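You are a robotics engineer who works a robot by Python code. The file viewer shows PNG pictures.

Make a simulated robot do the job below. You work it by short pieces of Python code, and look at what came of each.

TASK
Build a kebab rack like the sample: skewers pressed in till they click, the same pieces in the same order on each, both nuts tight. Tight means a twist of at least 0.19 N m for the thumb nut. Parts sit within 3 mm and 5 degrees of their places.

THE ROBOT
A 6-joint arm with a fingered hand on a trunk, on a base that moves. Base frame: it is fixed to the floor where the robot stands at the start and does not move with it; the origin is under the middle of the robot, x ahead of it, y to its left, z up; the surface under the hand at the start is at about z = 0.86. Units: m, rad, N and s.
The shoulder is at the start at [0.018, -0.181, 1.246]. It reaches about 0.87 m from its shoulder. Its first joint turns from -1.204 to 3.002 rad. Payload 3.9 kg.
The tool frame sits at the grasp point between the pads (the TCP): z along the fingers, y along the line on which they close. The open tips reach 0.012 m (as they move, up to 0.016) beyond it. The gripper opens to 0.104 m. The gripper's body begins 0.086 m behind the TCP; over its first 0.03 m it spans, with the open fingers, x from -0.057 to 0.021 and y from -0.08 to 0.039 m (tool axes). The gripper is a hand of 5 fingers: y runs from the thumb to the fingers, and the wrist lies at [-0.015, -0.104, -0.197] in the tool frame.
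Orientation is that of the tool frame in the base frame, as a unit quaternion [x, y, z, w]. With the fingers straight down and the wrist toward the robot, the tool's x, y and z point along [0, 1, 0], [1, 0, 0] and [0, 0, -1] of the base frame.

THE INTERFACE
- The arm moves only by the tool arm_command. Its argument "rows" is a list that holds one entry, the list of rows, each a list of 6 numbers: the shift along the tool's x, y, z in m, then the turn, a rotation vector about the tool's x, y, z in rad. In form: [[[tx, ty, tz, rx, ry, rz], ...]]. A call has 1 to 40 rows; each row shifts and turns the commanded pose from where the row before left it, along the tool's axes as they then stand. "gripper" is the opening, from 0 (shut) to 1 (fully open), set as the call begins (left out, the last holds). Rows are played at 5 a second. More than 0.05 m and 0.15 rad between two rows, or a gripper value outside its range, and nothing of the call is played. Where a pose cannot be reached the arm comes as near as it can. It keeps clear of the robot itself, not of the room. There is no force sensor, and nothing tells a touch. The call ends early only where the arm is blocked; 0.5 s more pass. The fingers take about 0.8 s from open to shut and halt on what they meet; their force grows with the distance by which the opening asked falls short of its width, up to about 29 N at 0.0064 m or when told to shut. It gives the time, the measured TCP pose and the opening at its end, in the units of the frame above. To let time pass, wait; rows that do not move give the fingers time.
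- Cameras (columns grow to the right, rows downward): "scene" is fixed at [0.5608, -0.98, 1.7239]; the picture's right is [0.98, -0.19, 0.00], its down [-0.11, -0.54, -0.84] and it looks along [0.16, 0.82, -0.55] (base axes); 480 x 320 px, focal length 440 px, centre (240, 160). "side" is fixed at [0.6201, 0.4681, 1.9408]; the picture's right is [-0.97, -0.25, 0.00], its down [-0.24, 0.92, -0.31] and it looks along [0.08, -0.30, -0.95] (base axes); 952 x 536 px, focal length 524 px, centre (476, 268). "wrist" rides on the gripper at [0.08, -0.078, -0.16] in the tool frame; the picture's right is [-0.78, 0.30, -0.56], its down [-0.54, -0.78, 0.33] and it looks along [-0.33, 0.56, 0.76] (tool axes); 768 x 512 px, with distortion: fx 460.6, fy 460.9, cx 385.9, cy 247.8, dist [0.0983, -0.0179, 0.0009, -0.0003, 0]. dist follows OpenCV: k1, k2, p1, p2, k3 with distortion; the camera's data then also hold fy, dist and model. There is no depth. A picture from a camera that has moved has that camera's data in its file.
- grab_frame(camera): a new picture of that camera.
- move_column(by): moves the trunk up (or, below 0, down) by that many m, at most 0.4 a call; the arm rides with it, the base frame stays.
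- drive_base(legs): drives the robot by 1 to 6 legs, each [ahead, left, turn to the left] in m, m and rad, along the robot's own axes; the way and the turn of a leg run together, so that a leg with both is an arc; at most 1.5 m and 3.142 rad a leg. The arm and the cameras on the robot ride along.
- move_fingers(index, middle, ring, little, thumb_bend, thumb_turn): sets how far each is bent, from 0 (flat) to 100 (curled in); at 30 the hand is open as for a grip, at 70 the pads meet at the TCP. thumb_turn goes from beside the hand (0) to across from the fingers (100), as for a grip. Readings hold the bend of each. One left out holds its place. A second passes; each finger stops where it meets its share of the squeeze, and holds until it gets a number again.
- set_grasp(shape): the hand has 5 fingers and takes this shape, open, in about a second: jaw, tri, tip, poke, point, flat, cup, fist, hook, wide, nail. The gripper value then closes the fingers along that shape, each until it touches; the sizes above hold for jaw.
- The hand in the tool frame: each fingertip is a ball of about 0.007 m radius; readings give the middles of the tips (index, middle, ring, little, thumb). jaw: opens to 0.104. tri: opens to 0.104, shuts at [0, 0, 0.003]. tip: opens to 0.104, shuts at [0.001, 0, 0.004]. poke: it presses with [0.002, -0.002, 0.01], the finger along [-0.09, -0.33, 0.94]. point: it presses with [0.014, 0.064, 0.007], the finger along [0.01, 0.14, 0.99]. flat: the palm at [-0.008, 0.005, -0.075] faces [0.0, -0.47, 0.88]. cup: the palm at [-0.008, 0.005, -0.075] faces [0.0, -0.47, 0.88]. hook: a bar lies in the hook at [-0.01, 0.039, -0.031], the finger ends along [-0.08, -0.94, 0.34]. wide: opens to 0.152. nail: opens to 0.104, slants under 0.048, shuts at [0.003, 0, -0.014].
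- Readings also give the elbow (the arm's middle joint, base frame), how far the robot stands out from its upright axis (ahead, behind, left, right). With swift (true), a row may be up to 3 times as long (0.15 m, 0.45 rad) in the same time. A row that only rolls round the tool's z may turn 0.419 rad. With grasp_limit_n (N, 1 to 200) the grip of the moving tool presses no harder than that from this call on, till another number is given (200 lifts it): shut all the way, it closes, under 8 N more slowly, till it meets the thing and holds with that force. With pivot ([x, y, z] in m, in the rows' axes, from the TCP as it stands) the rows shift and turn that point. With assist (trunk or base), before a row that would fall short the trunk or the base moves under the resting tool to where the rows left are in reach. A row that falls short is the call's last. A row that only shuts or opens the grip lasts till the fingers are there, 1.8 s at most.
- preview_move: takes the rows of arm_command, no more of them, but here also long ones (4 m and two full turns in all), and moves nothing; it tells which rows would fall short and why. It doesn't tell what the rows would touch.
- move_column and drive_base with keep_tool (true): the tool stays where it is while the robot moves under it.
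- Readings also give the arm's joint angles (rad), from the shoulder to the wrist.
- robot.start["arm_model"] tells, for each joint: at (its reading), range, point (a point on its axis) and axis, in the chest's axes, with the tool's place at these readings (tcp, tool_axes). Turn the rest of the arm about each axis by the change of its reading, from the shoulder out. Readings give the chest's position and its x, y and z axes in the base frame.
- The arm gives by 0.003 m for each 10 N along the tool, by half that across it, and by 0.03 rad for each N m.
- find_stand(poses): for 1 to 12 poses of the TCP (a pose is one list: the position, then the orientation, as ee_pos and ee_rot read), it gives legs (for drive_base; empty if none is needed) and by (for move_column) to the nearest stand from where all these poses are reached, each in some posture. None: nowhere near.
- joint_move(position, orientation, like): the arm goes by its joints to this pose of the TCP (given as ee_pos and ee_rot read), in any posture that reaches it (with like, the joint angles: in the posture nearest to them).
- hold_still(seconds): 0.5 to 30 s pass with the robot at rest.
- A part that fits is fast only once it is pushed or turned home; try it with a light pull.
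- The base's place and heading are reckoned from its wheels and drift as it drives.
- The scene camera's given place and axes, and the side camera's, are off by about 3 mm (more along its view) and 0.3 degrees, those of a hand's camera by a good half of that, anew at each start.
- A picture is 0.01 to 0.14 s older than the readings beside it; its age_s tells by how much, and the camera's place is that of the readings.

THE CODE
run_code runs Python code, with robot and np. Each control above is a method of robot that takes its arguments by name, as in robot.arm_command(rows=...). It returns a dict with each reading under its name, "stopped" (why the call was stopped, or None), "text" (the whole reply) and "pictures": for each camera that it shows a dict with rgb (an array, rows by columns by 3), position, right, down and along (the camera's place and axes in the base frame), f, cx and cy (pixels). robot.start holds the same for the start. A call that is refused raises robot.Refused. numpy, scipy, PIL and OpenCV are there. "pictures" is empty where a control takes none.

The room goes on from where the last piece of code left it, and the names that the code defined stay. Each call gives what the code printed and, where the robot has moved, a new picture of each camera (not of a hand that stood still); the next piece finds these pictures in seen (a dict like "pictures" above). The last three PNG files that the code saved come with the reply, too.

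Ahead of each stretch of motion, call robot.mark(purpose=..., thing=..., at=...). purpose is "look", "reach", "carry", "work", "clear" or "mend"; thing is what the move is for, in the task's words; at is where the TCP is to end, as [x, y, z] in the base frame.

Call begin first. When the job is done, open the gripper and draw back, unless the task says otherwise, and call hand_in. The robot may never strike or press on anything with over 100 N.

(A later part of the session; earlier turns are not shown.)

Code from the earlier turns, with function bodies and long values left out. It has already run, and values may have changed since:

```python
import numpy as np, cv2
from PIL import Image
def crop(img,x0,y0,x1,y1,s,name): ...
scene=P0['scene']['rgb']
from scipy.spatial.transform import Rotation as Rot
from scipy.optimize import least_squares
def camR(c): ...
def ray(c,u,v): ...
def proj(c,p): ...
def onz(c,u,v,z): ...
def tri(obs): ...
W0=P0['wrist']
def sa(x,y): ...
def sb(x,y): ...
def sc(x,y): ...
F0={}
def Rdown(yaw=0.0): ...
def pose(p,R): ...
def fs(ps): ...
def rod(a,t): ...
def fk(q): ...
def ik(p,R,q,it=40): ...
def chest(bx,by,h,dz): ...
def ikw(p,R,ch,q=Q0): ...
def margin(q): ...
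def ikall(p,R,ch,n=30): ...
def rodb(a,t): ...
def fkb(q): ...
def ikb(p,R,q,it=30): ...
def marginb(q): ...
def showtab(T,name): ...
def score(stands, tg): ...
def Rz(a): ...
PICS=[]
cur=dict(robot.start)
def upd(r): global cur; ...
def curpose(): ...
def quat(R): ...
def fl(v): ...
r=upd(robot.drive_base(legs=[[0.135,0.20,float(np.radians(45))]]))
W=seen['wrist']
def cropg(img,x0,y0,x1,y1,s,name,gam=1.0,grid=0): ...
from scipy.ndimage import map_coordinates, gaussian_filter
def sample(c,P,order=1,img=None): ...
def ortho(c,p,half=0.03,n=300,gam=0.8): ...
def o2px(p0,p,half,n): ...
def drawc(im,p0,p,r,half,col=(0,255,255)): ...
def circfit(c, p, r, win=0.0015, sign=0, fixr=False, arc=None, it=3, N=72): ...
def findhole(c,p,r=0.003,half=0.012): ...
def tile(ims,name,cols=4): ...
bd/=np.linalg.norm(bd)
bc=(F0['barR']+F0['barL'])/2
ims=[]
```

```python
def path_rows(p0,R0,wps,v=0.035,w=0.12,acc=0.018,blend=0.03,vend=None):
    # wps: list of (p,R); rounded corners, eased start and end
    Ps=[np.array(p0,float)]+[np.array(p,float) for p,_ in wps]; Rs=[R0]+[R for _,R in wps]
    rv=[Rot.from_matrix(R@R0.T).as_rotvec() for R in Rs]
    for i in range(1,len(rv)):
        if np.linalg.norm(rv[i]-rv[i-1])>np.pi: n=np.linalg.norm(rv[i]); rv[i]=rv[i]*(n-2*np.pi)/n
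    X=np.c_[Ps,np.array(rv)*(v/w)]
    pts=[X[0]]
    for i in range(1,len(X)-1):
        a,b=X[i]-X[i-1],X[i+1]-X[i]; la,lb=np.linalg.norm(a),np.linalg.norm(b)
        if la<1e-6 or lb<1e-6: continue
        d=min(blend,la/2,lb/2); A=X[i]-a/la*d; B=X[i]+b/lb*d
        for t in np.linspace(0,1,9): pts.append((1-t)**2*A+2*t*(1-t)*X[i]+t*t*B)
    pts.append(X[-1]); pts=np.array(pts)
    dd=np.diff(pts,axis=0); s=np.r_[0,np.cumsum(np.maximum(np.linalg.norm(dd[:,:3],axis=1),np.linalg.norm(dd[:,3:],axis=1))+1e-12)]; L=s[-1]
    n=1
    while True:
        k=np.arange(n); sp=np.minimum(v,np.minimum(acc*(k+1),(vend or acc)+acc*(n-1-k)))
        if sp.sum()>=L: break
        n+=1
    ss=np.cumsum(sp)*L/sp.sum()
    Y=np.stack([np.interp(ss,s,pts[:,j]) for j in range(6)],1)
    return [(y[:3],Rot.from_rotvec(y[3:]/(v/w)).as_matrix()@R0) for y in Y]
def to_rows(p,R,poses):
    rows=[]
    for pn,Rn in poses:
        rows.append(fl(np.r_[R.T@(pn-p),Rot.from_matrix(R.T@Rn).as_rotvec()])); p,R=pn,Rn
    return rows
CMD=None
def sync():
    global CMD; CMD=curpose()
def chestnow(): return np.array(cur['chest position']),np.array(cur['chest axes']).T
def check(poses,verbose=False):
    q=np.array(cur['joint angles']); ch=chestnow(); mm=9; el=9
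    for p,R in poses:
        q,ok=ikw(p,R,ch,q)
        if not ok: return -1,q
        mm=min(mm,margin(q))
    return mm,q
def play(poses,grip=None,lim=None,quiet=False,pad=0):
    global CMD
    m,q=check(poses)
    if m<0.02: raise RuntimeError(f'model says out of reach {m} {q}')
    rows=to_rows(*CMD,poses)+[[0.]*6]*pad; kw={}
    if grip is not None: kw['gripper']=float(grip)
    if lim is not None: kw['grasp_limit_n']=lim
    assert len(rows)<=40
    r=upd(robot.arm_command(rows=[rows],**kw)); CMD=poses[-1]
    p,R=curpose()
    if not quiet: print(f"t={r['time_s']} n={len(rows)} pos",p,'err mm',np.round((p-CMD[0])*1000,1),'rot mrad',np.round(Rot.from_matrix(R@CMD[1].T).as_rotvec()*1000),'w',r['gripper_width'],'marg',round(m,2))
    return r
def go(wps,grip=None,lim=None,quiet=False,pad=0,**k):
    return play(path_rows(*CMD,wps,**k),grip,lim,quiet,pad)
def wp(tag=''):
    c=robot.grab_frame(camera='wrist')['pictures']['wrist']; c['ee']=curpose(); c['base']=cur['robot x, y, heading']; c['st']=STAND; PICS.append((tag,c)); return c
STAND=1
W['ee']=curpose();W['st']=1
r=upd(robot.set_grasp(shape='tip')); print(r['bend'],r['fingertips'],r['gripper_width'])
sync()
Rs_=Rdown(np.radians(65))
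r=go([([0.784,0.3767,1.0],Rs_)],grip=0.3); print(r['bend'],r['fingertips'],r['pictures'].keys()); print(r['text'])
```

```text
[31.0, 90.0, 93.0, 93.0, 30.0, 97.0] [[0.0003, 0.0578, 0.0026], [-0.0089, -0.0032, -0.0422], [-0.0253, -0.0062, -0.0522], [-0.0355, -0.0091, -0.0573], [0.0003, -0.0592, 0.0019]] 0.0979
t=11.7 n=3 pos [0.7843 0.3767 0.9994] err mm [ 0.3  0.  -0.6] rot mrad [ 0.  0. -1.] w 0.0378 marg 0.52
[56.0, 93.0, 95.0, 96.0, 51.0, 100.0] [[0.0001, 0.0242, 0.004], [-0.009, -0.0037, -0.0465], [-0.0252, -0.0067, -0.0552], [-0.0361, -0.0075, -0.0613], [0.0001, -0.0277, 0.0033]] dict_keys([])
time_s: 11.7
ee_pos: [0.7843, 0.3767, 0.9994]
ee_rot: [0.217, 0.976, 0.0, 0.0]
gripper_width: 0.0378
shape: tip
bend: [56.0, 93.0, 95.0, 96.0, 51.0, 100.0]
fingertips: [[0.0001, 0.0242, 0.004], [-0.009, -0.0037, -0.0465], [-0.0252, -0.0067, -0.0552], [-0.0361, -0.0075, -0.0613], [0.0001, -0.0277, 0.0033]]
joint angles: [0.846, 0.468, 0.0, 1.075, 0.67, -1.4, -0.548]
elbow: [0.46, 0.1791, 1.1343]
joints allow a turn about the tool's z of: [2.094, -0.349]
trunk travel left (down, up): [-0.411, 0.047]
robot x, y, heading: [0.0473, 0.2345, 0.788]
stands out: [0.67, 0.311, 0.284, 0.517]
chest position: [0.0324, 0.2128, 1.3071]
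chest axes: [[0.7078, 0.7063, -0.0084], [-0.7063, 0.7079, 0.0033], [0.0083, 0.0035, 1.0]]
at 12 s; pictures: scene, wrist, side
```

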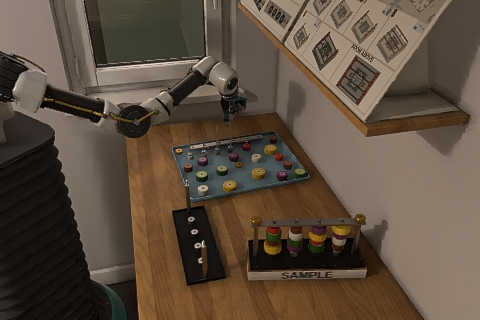

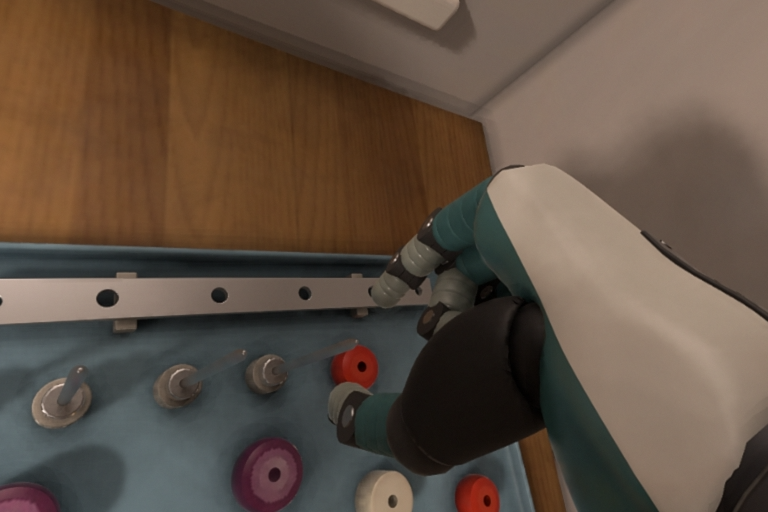

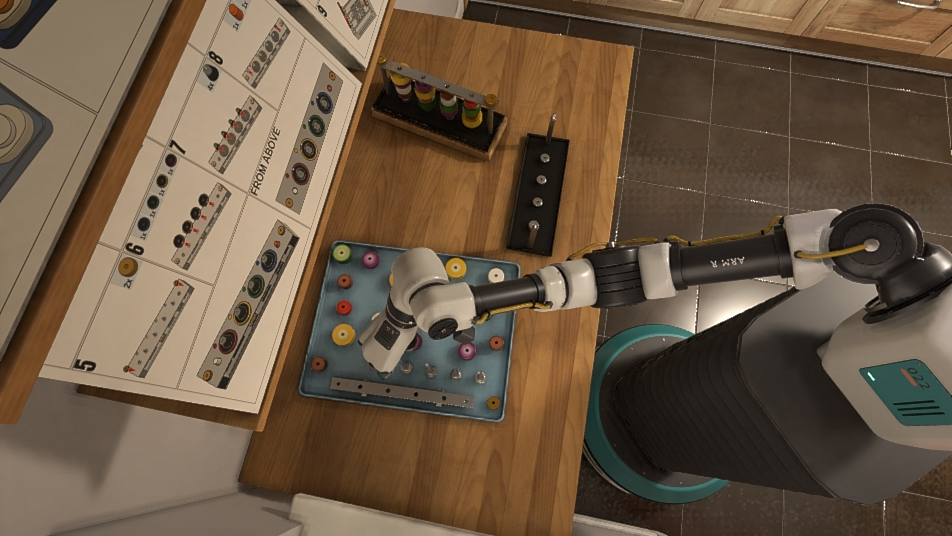

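```python
W1=W; W2=wp('sk_b')
def toolcam(c):
    p,R=c['ee']; d=dict(c); d['position']=R.T@(c['position']-p)
    for k in('right','down','along'): d[k]=R.T@c[k]
    return d
for c in (W1,W2):
    t=toolcam(c); print(t['position'],t['right'],t['down'],t['along'])
def sph(im,c,p,r,x0,y0,s,col=(0,255,255)):
    d=p-c['position']; L=np.linalg.norm(d); d/=L; a=np.cross(d,[0.3,0.5,0.8]);a/=np.linalg.norm(a);b=np.cross(d,a)
    th=np.linspace(0,2*np.pi,40); uv=proj(c,p+r*(np.outer(np.cos(th),a)+np.outer(np.sin(th),b)))
    cv2.polylines(im,[np.round(((uv-[x0,y0]+.5)*s-.5)*16).astype(np.int32)],True,col,1,cv2.LINE_AA,4)
im=cropg(W2['rgb'],230,240,470,450,5,None,0.8,20)
for f in cur['fingertips']: sph(im,toolcam(W2),np.array(f),0.007,230,240,5)
Image.fromarray(im).save('a.png')
ims=[]
for k,r_ in [('r2',.0034),('p2',.0034),('h1',.0047),('h2',.0047),('h3',.0047)]:
    ob=[]
    for c in (W1,W2):
        p,rr,e=findhole(c,F0[k]+[-0.004,0.001,0],r_,0.010); ob.append((c,*proj(c,p))); print(k,p,round(rr*1000,2),round(e,2))
    print('   ',tri(ob))
for k in ['sk4c','sk3tip','sk2tip']:
    for c in (W1,W2):
        p=np.r_[F0[k][:2]+[-0.0045,0.001],0.886]; ims.append(ortho(c,p,0.02,300))
tile(ims,'b.png',2)
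cropg(W2['rgb'],20,320,380,440,4,'c.png',0.8,20);
```

```text
[ 0.0802 -0.0773 -0.16  ] [-0.7759  0.2984 -0.556 ] [-0.5359 -0.7767  0.3312] [-0.3329  0.5549  0.7623]
[ 0.0803 -0.0789 -0.1605] [-0.7758  0.2981 -0.5562] [-0.5359 -0.7767  0.3312] [-0.3333  0.5549  0.7622]
r2 [0.8464 0.3799 0.8855] 3.42 0.07
r2 [0.8452 0.3791 0.8855] 3.39 0.03
    (array([0.8517, 0.381 , 0.8747]), [array([-0. ,  0.5]), array([-0. , -0.5])])
p2 [0.7883 0.3219 0.8839] 3.47 0.04
p2 [0.7872 0.3211 0.8839] 3.46 0.02
    (array([0.7903, 0.3211, 0.8767]), [array([-0.5,  0.9]), array([ 0.5, -1. ])])
h1 [0.6963 0.4149 0.8787] 4.76 0.05
h1 [0.6951 0.4141 0.8787] 4.81 0.03
    (array([0.6978, 0.4246, 0.8388]), [array([-0.6, -0.3]), array([0.5, 0.3])])
h2 [0.7517 0.4218 0.8787] 4.73 0.06
h2 [0.7506 0.4211 0.8787] 4.78 0.05
    (array([0.7561, 0.4273, 0.8573]), [array([-0., -0.]), array([-0.,  0.])])
h3 [0.8073 0.4288 0.8787] 4.65 0.08
h3 [0.8062 0.4281 0.8787] 4.63 0.07
    (array([0.8127, 0.4328, 0.8642]), [array([0. , 0.1]), array([-0.1, -0.1])])
at 12 s; pictures: a.png, b.png, c.png
```

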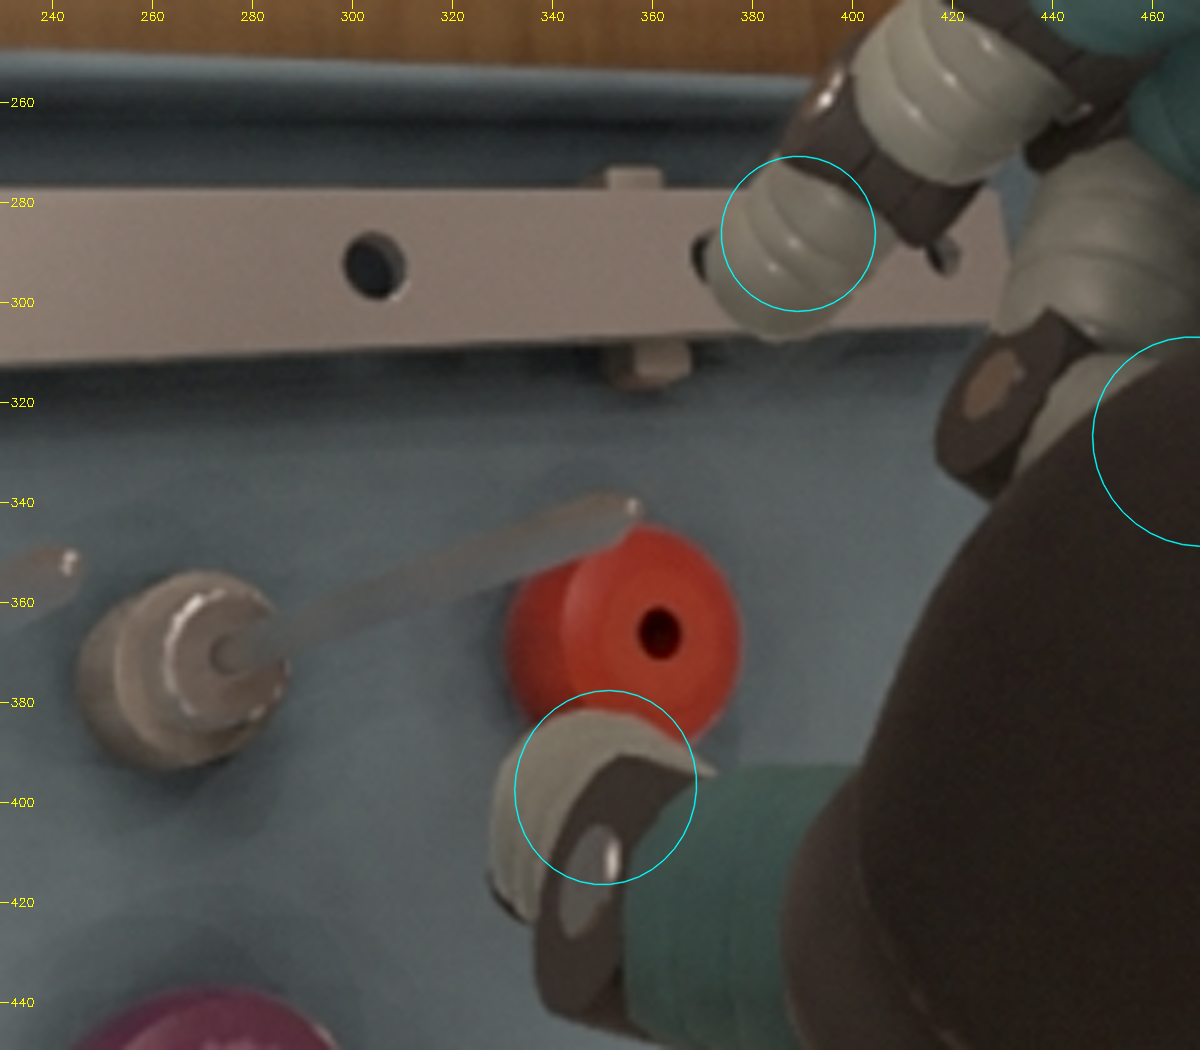

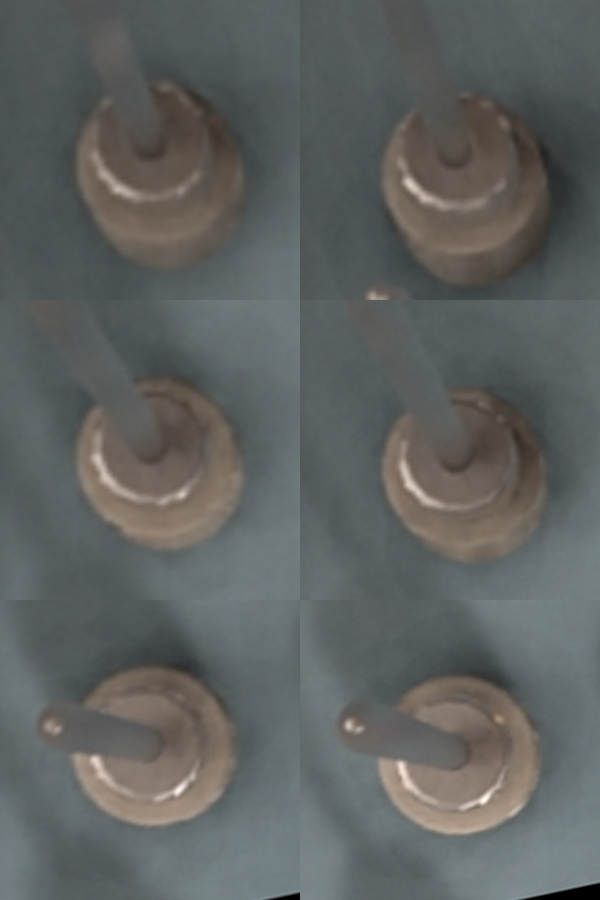

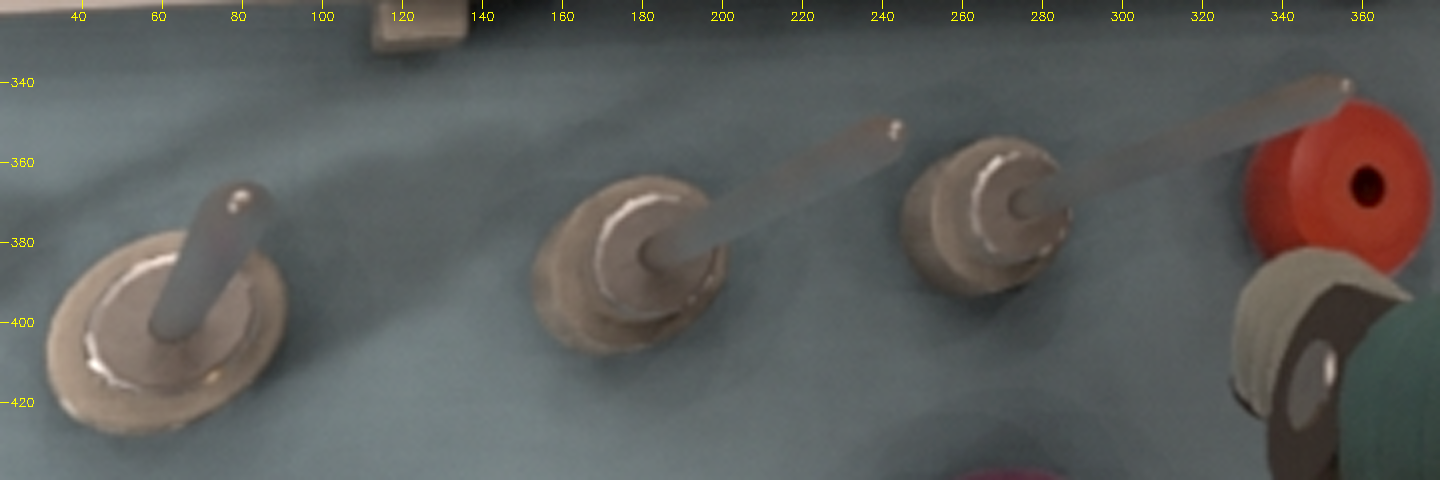

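```python
for i in range(3):
    r=robot.grab_frame(camera='wrist'); c=r['pictures']['wrist']; print(r.get('ee_pos'),r.get('time_s'),c['position'],c['along'],c['age_s'])
print(list(r.keys())); print(seen['wrist']['position'])
W0['ee']=(np.array(robot.start['ee_pos']),Rot.from_quat(robot.start['ee_rot']).as_matrix())
print(toolcam(W0)['position'],toolcam(W0)['along'])
CT=toolcam(W2); CT['position']=np.array([0.080,-0.078,-0.160]); 
u,_,vt=np.linalg.svd(camR(CT)); M=u@vt; CT['right'],CT['down'],CT['along']=M
im=cropg(W2['rgb'],310,250,430,450,6,None,0.8,10)
for f in cur['fingertips']: sph(im,CT,np.array(f),0.007,310,250,6)
im2=cropg(W0['rgb'],370,180,490,290,6,None,0.8,10)
for f in robot.start['fingertips']: sph(im2,CT,np.array(f),0.007,370,180,6)
im3=cropg(W0['rgb'],270,430,390,512,6,None,0.8,10)
for f in robot.start['fingertips']: sph(im3,CT,np.array(f),0.007,270,430,6)
tile([im,np.vstack([im2,im3])],'a.png',2)
```

```text
None None [0.6781 0.3393 1.1599] [ 0.537   0.3614 -0.7622] 0.036
None None [0.6781 0.3393 1.1599] [ 0.537   0.3614 -0.7622] 0.036
None None [0.6781 0.3393 1.1599] [ 0.537   0.3614 -0.7622] 0.036
['stopped', 'text', 'taken', 'pictures']
[0.6781 0.3393 1.1599]
[ 0.0786 -0.0791 -0.1599] [-0.3338  0.5551  0.7618]
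at 12 s; pictures: a.png
```

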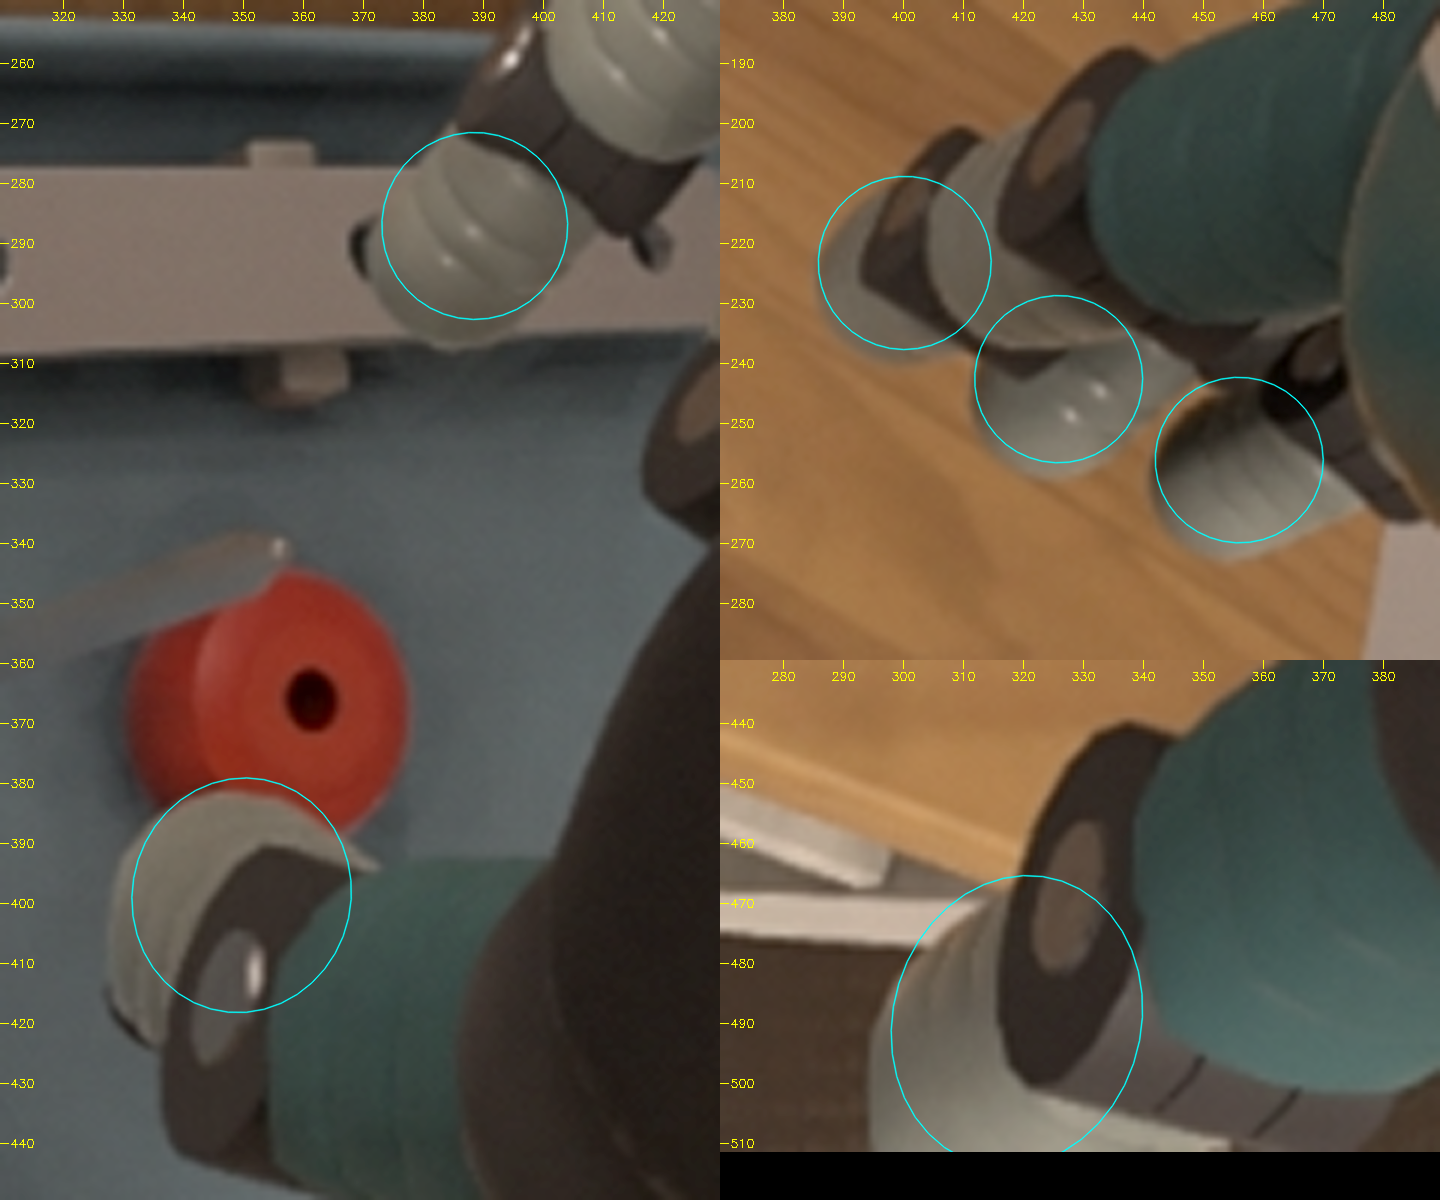

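```python
def camat(p,R,rgb,ct=None):
    ct=ct or CT; d=dict(ct); d['position']=p+R@ct['position']; d['rgb']=rgb
    for k in('right','down','along'): d[k]=R@ct[k]
    d['ee']=(p,R); return d
def fused(c,use_cmd=True):
    # tool pose from camera pose, ee reading and command
    Rc=camR(c).T@camR(CT); u,_,vt=np.linalg.svd(Rc); Rc=u@vt
    pc=c['position']-Rc@CT['position']; ps=[pc,c['ee'][0]]
    if use_cmd and 'cmd' in c and np.linalg.norm(c['cmd'][0]-pc)<0.003: ps.append(c['cmd'][0])
    d=camat(np.mean(ps,0),Rc,c['rgb']); d['raw']=c; d['st']=c.get('st'); return d
def wp(tag=''):
    c=robot.grab_frame(camera='wrist')['pictures']['wrist']; c['ee']=curpose(); c['base']=cur['robot x, y, heading']; c['st']=STAND; c['cmd']=CMD; c['ft']=cur['fingertips']; PICS.append((tag,c)); return fused(c)
W2['cmd']=CMD
A1,A2=fused(W1),fused(W2); print(A1['ee'][0],A2['ee'][0])
ims=[]
for c in (A1,A2):
    ps=[]
    for k in ['sk2tip','sk3tip','sk4c']:
        p0=np.r_[F0[k][:2]+[-0.0045,0.001],0.886]
        p,rr,e=circfit(c,p0,0.0075,0.0015,0); ps.append(p); print(k,p,round(rr*1000,2),round(e,2))
        ims.append(drawc(ortho(c,p,0.015,300),p,p,rr,0.015))
    print(np.linalg.norm(np.diff(ps,axis=0),axis=1))
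tile(ims,'a.png',3)
for uv in [(354.5,342.5),(242,353),(80,372)]:
    print([onz(A2,*uv,z) for z in (0.976,0.98)])
```

```text
[0.7855 0.3699 1.0598] [0.784  0.3765 0.9998]
sk2tip [0.6865 0.3636 0.886 ] 6.69 0.14
sk3tip [0.7364 0.3695 0.886 ] 7.02 0.11
sk4c [0.7856 0.3754 0.886 ] 7.59 0.23
[0.0503 0.0495]
sk2tip [0.6857 0.3635 0.886 ] 6.78 0.15
sk3tip [0.7353 0.3692 0.886 ] 7.35 0.16
sk4c [0.7853 0.3756 0.886 ] 7.35 0.14
[0.0499 0.0505]
[array([0.7871, 0.3768, 0.976 ]), array([0.7847, 0.376 , 0.98  ])]
[array([0.7362, 0.3708, 0.976 ]), array([0.735 , 0.3701, 0.98  ])]
[array([0.6861, 0.364 , 0.976 ]), array([0.6859, 0.3635, 0.98  ])]
at 12 s; pictures: a.png
```

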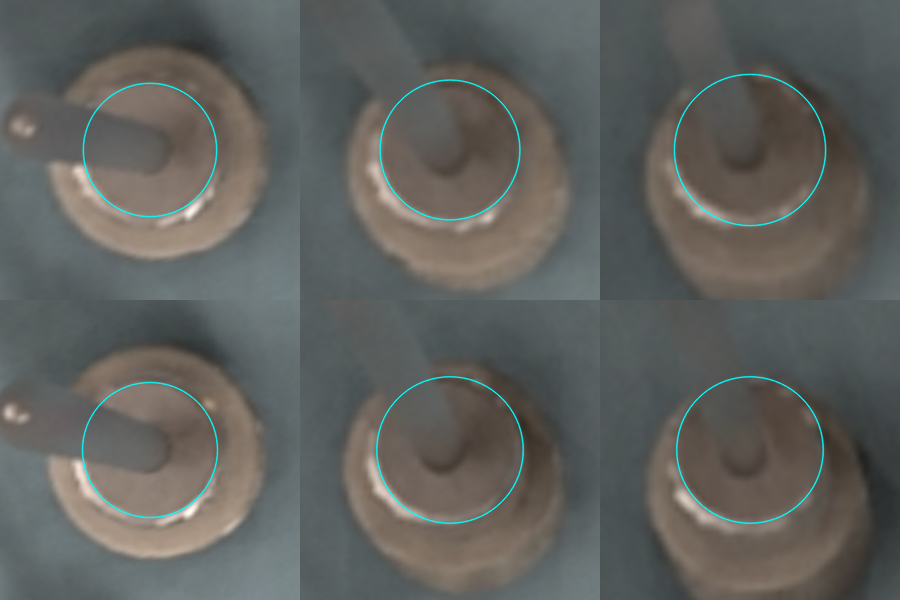

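```python
robot.mark(purpose='reach',thing='skewer',at=[0.7857,0.3765,0.961])
r=go([([0.7857,0.3765,0.961],Rs_)],grip=0.13,v=0.02,acc=0.012); print(r['bend'],r['fingertips'])
A3=wp('sk_c')
im=cropg(A3['rgb'],260,260,480,420,6,None,0.8,20)
for f in cur['fingertips']: sph(im,CT,np.array(f),0.007,260,260,6)
def line(im,c,P,x0,y0,s,col=(255,255,0)):
    uv=proj(c,np.array(P)); cv2.polylines(im,[np.round(((uv-[x0,y0]+.5)*s-.5)*16).astype(np.int32)],False,col,1,cv2.LINE_AA,4)
line(im,CT,[[0.0003,-0.0005,z] for z in np.linspace(-0.02,0.075,10)],260,260,6)
Image.fromarray(im).save('a.png')
```

```text
t=12.9 n=3 pos [0.7849 0.3773 0.9625] err mm [-0.8  0.8  1.5] rot mrad [ 2. -0. -1.] w 0.0156 marg 0.64
[67.0, 93.0, 95.0, 97.0, 65.0, 100.0] [[0.0006, 0.012, 0.0034], [-0.009, -0.0037, -0.0465], [-0.0252, -0.0067, -0.0552], [-0.0361, -0.0075, -0.0613], [0.0, -0.0131, 0.0017]]
at 13 s; pictures: scene, wrist, side, a.png
```

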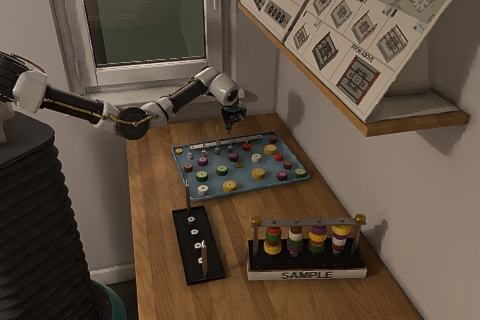

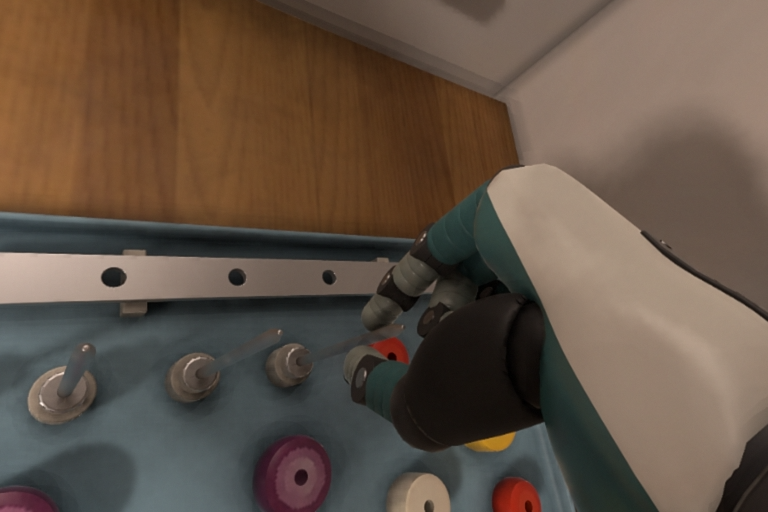

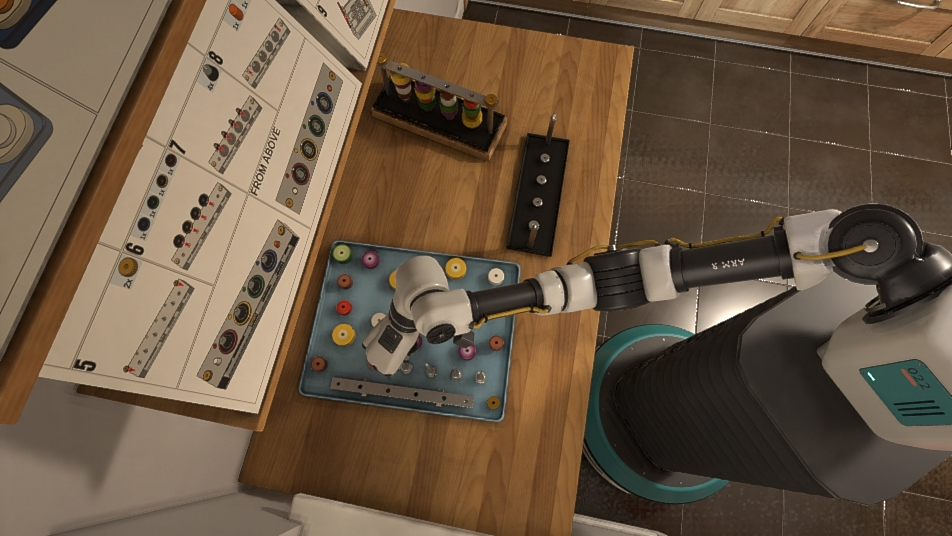

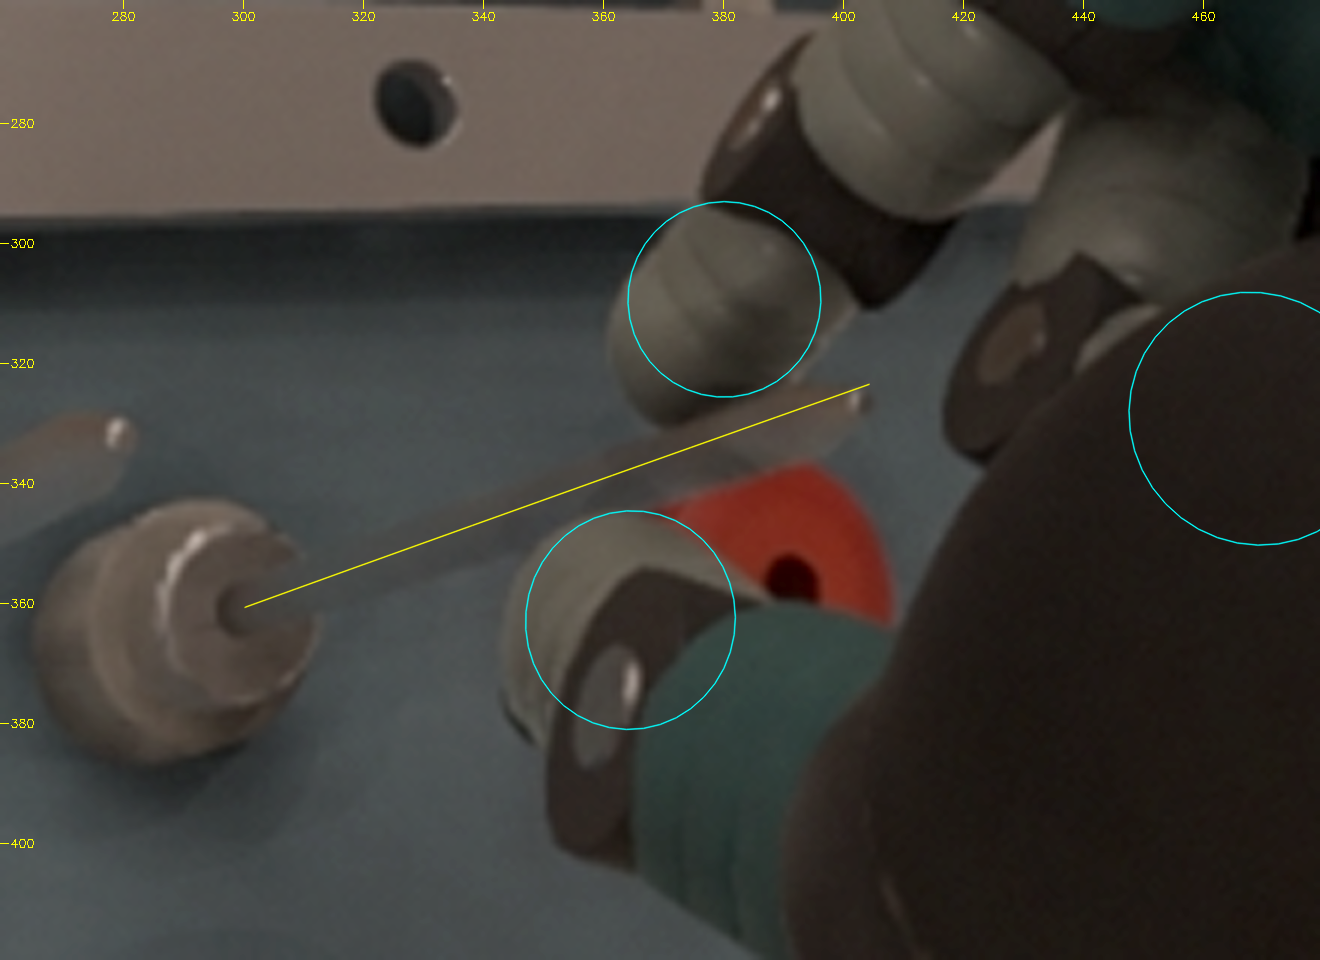

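```python
def grip(g,lim=None,n=1):
    kw={} if lim is None else {'grasp_limit_n':lim}
    r=upd(robot.arm_command(rows=[[[0.]*6]*n],gripper=float(g),**kw))
    print('t',r['time_s'],'w',r['gripper_width'],r['bend'],r['fingertips'][0],r['fingertips'][1],r['fingertips'][4],'err',np.round((curpose()[0]-CMD[0])*1000,1)); return r
r=grip(0)
A4=wp('sk_d')
def skview(c,name='a.png'):
    im=cropg(c['rgb'],240,270,460,410,6,None,0.8,20)
    for f in [cur['fingertips'][0],cur['fingertips'][4]]: sph(im,CT,np.array(f),0.007,240,270,6)
    line(im,CT,[[0.0003,-0.0005,z] for z in np.linspace(-0.02,0.075,10)],240,270,6)
    Image.fromarray(im).save(name)
skview(A4)
```

```text
t 14.3 w 0.0022 [78.0, 95.0, 98.0, 100.0, 76.0, 100.0] [0.0055, -0.0134, -0.0054] [-0.0092, -0.0023, -0.051] [-0.0057, 0.0077, -0.0055] err [-0.6  0.4  1.4]
at 14 s; pictures: scene, wrist, side, a.png
```

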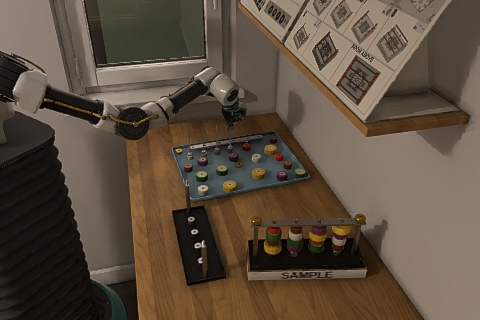

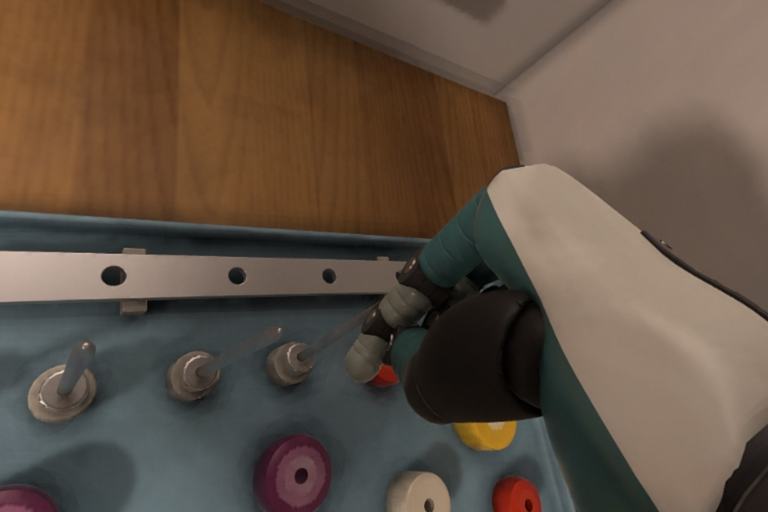

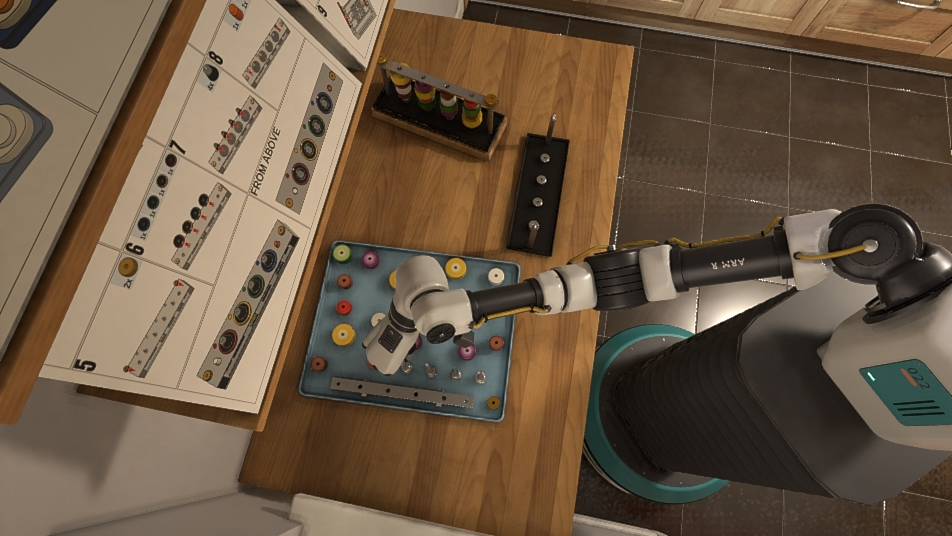

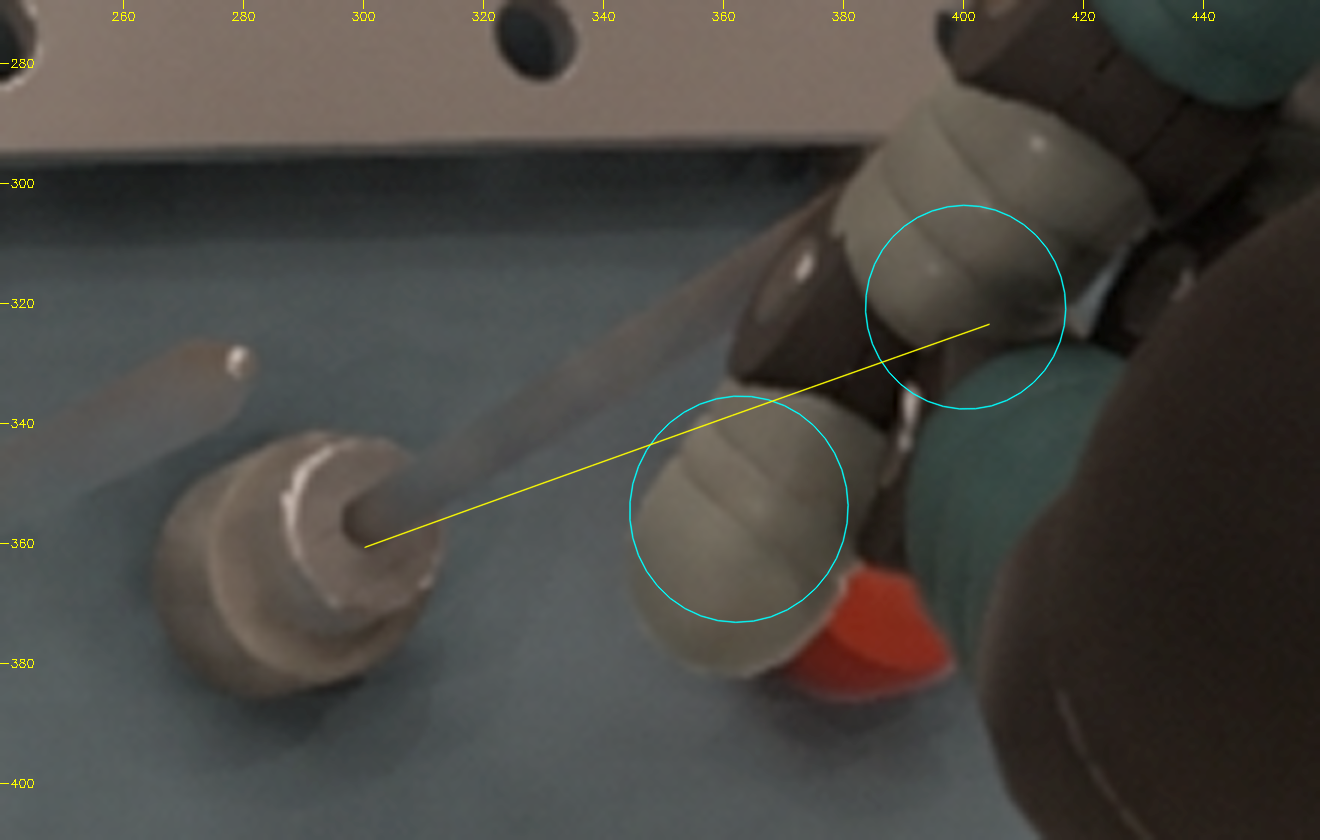

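```python
a=cropg(seen['scene']['rgb'],205,100,255,165,12,None,0.7,10); b=cropg(scene,205,100,255,165,12,None,0.7,10)
c=cropg(A3['rgb'],255,325,325,395,10,None,0.7,10); d=cropg(A4['rgb'],255,325,325,395,10,None,0.7,10)
tile([a,b,c,d],'a.png',2)
for z in [0.02,0.01,0.005,0,-0.005,-0.01]: print(z,onz(CT,376,306,z), onz(CT,350,324,z+0.02))
print(onz(CT,302,356,0.076))
```

```text
0.02 [-0.0048  0.0214  0.02  ] [-0.004   0.0159  0.04  ]
0.01 [-0.      0.0159  0.01  ] [0.0002 0.0112 0.03  ]
0.005 [0.0023 0.0131 0.005 ] [0.0023 0.0089 0.025 ]
0 [0.0047 0.0104 0.    ] [0.0044 0.0065 0.02  ]
-0.005 [ 0.007   0.0076 -0.005 ] [0.0065 0.0042 0.015 ]
-0.01 [ 0.0094  0.0049 -0.01  ] [0.0086 0.0018 0.01  ]
[0.0002 0.0025 0.076 ]
at 14 s; pictures: a.png
```

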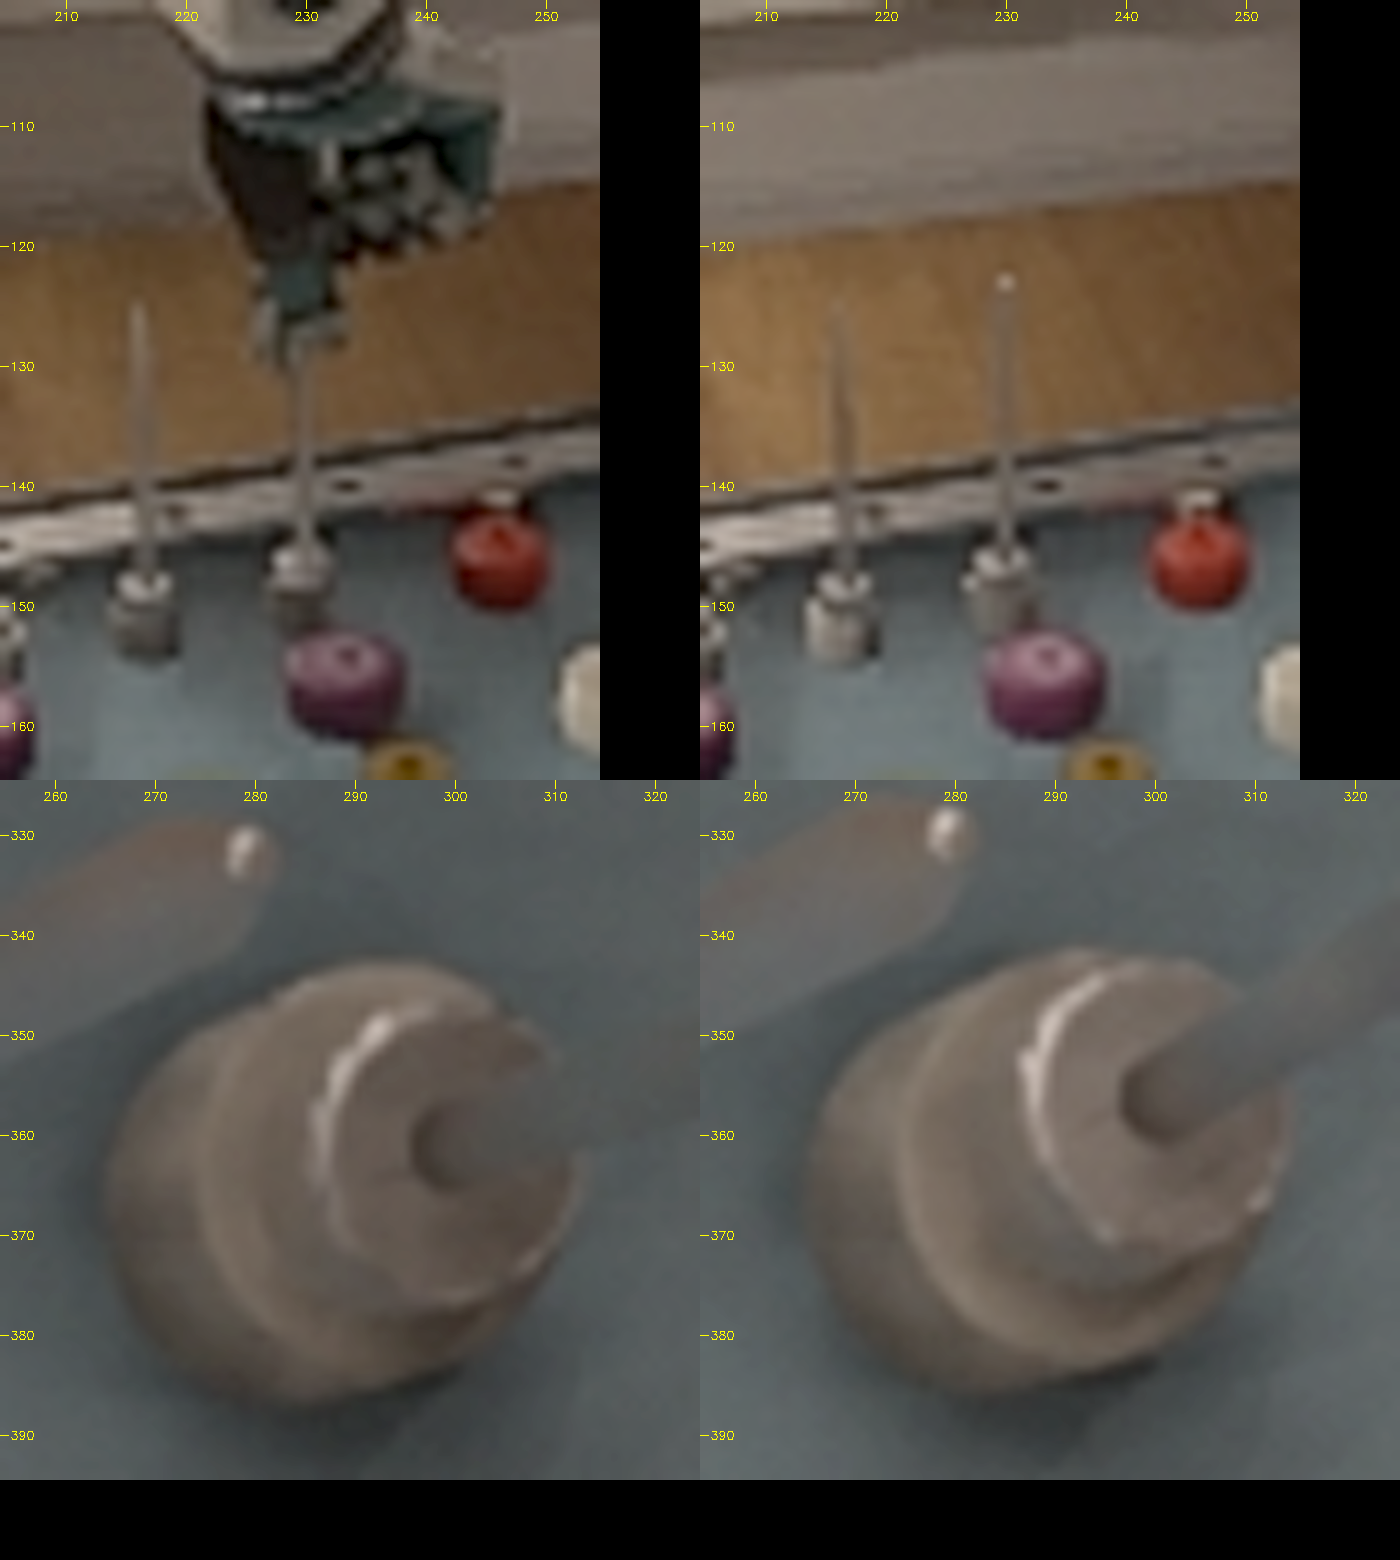

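```python
robot.mark(purpose='mend',thing='skewer',at=[0.7857,0.3765,0.996])
r=go([([0.7857,0.3765,0.996],Rs_)],v=0.01,acc=0.005); print(r['bend'],r['fingertips'])
A5=wp('sk_e')
cropg(A5['rgb'],230,260,450,410,5,'a.png',0.8,20);
```

```text
t=15.8 n=5 pos [0.7853 0.3763 0.997 ] err mm [-0.4 -0.2  1. ] rot mrad [ 0.  0. -1.] w 0.0 marg 0.63
[75.0, 96.0, 98.0, 99.0, 70.0, 100.0] [[0.0033, -0.0111, -0.0021], [-0.009, -0.0026, -0.052], [-0.0249, -0.0054, -0.0599], [-0.0376, -0.0071, -0.0651], [-0.0071, 0.0066, -0.0007]]
at 16 s; pictures: scene, wrist, side, a.png
```

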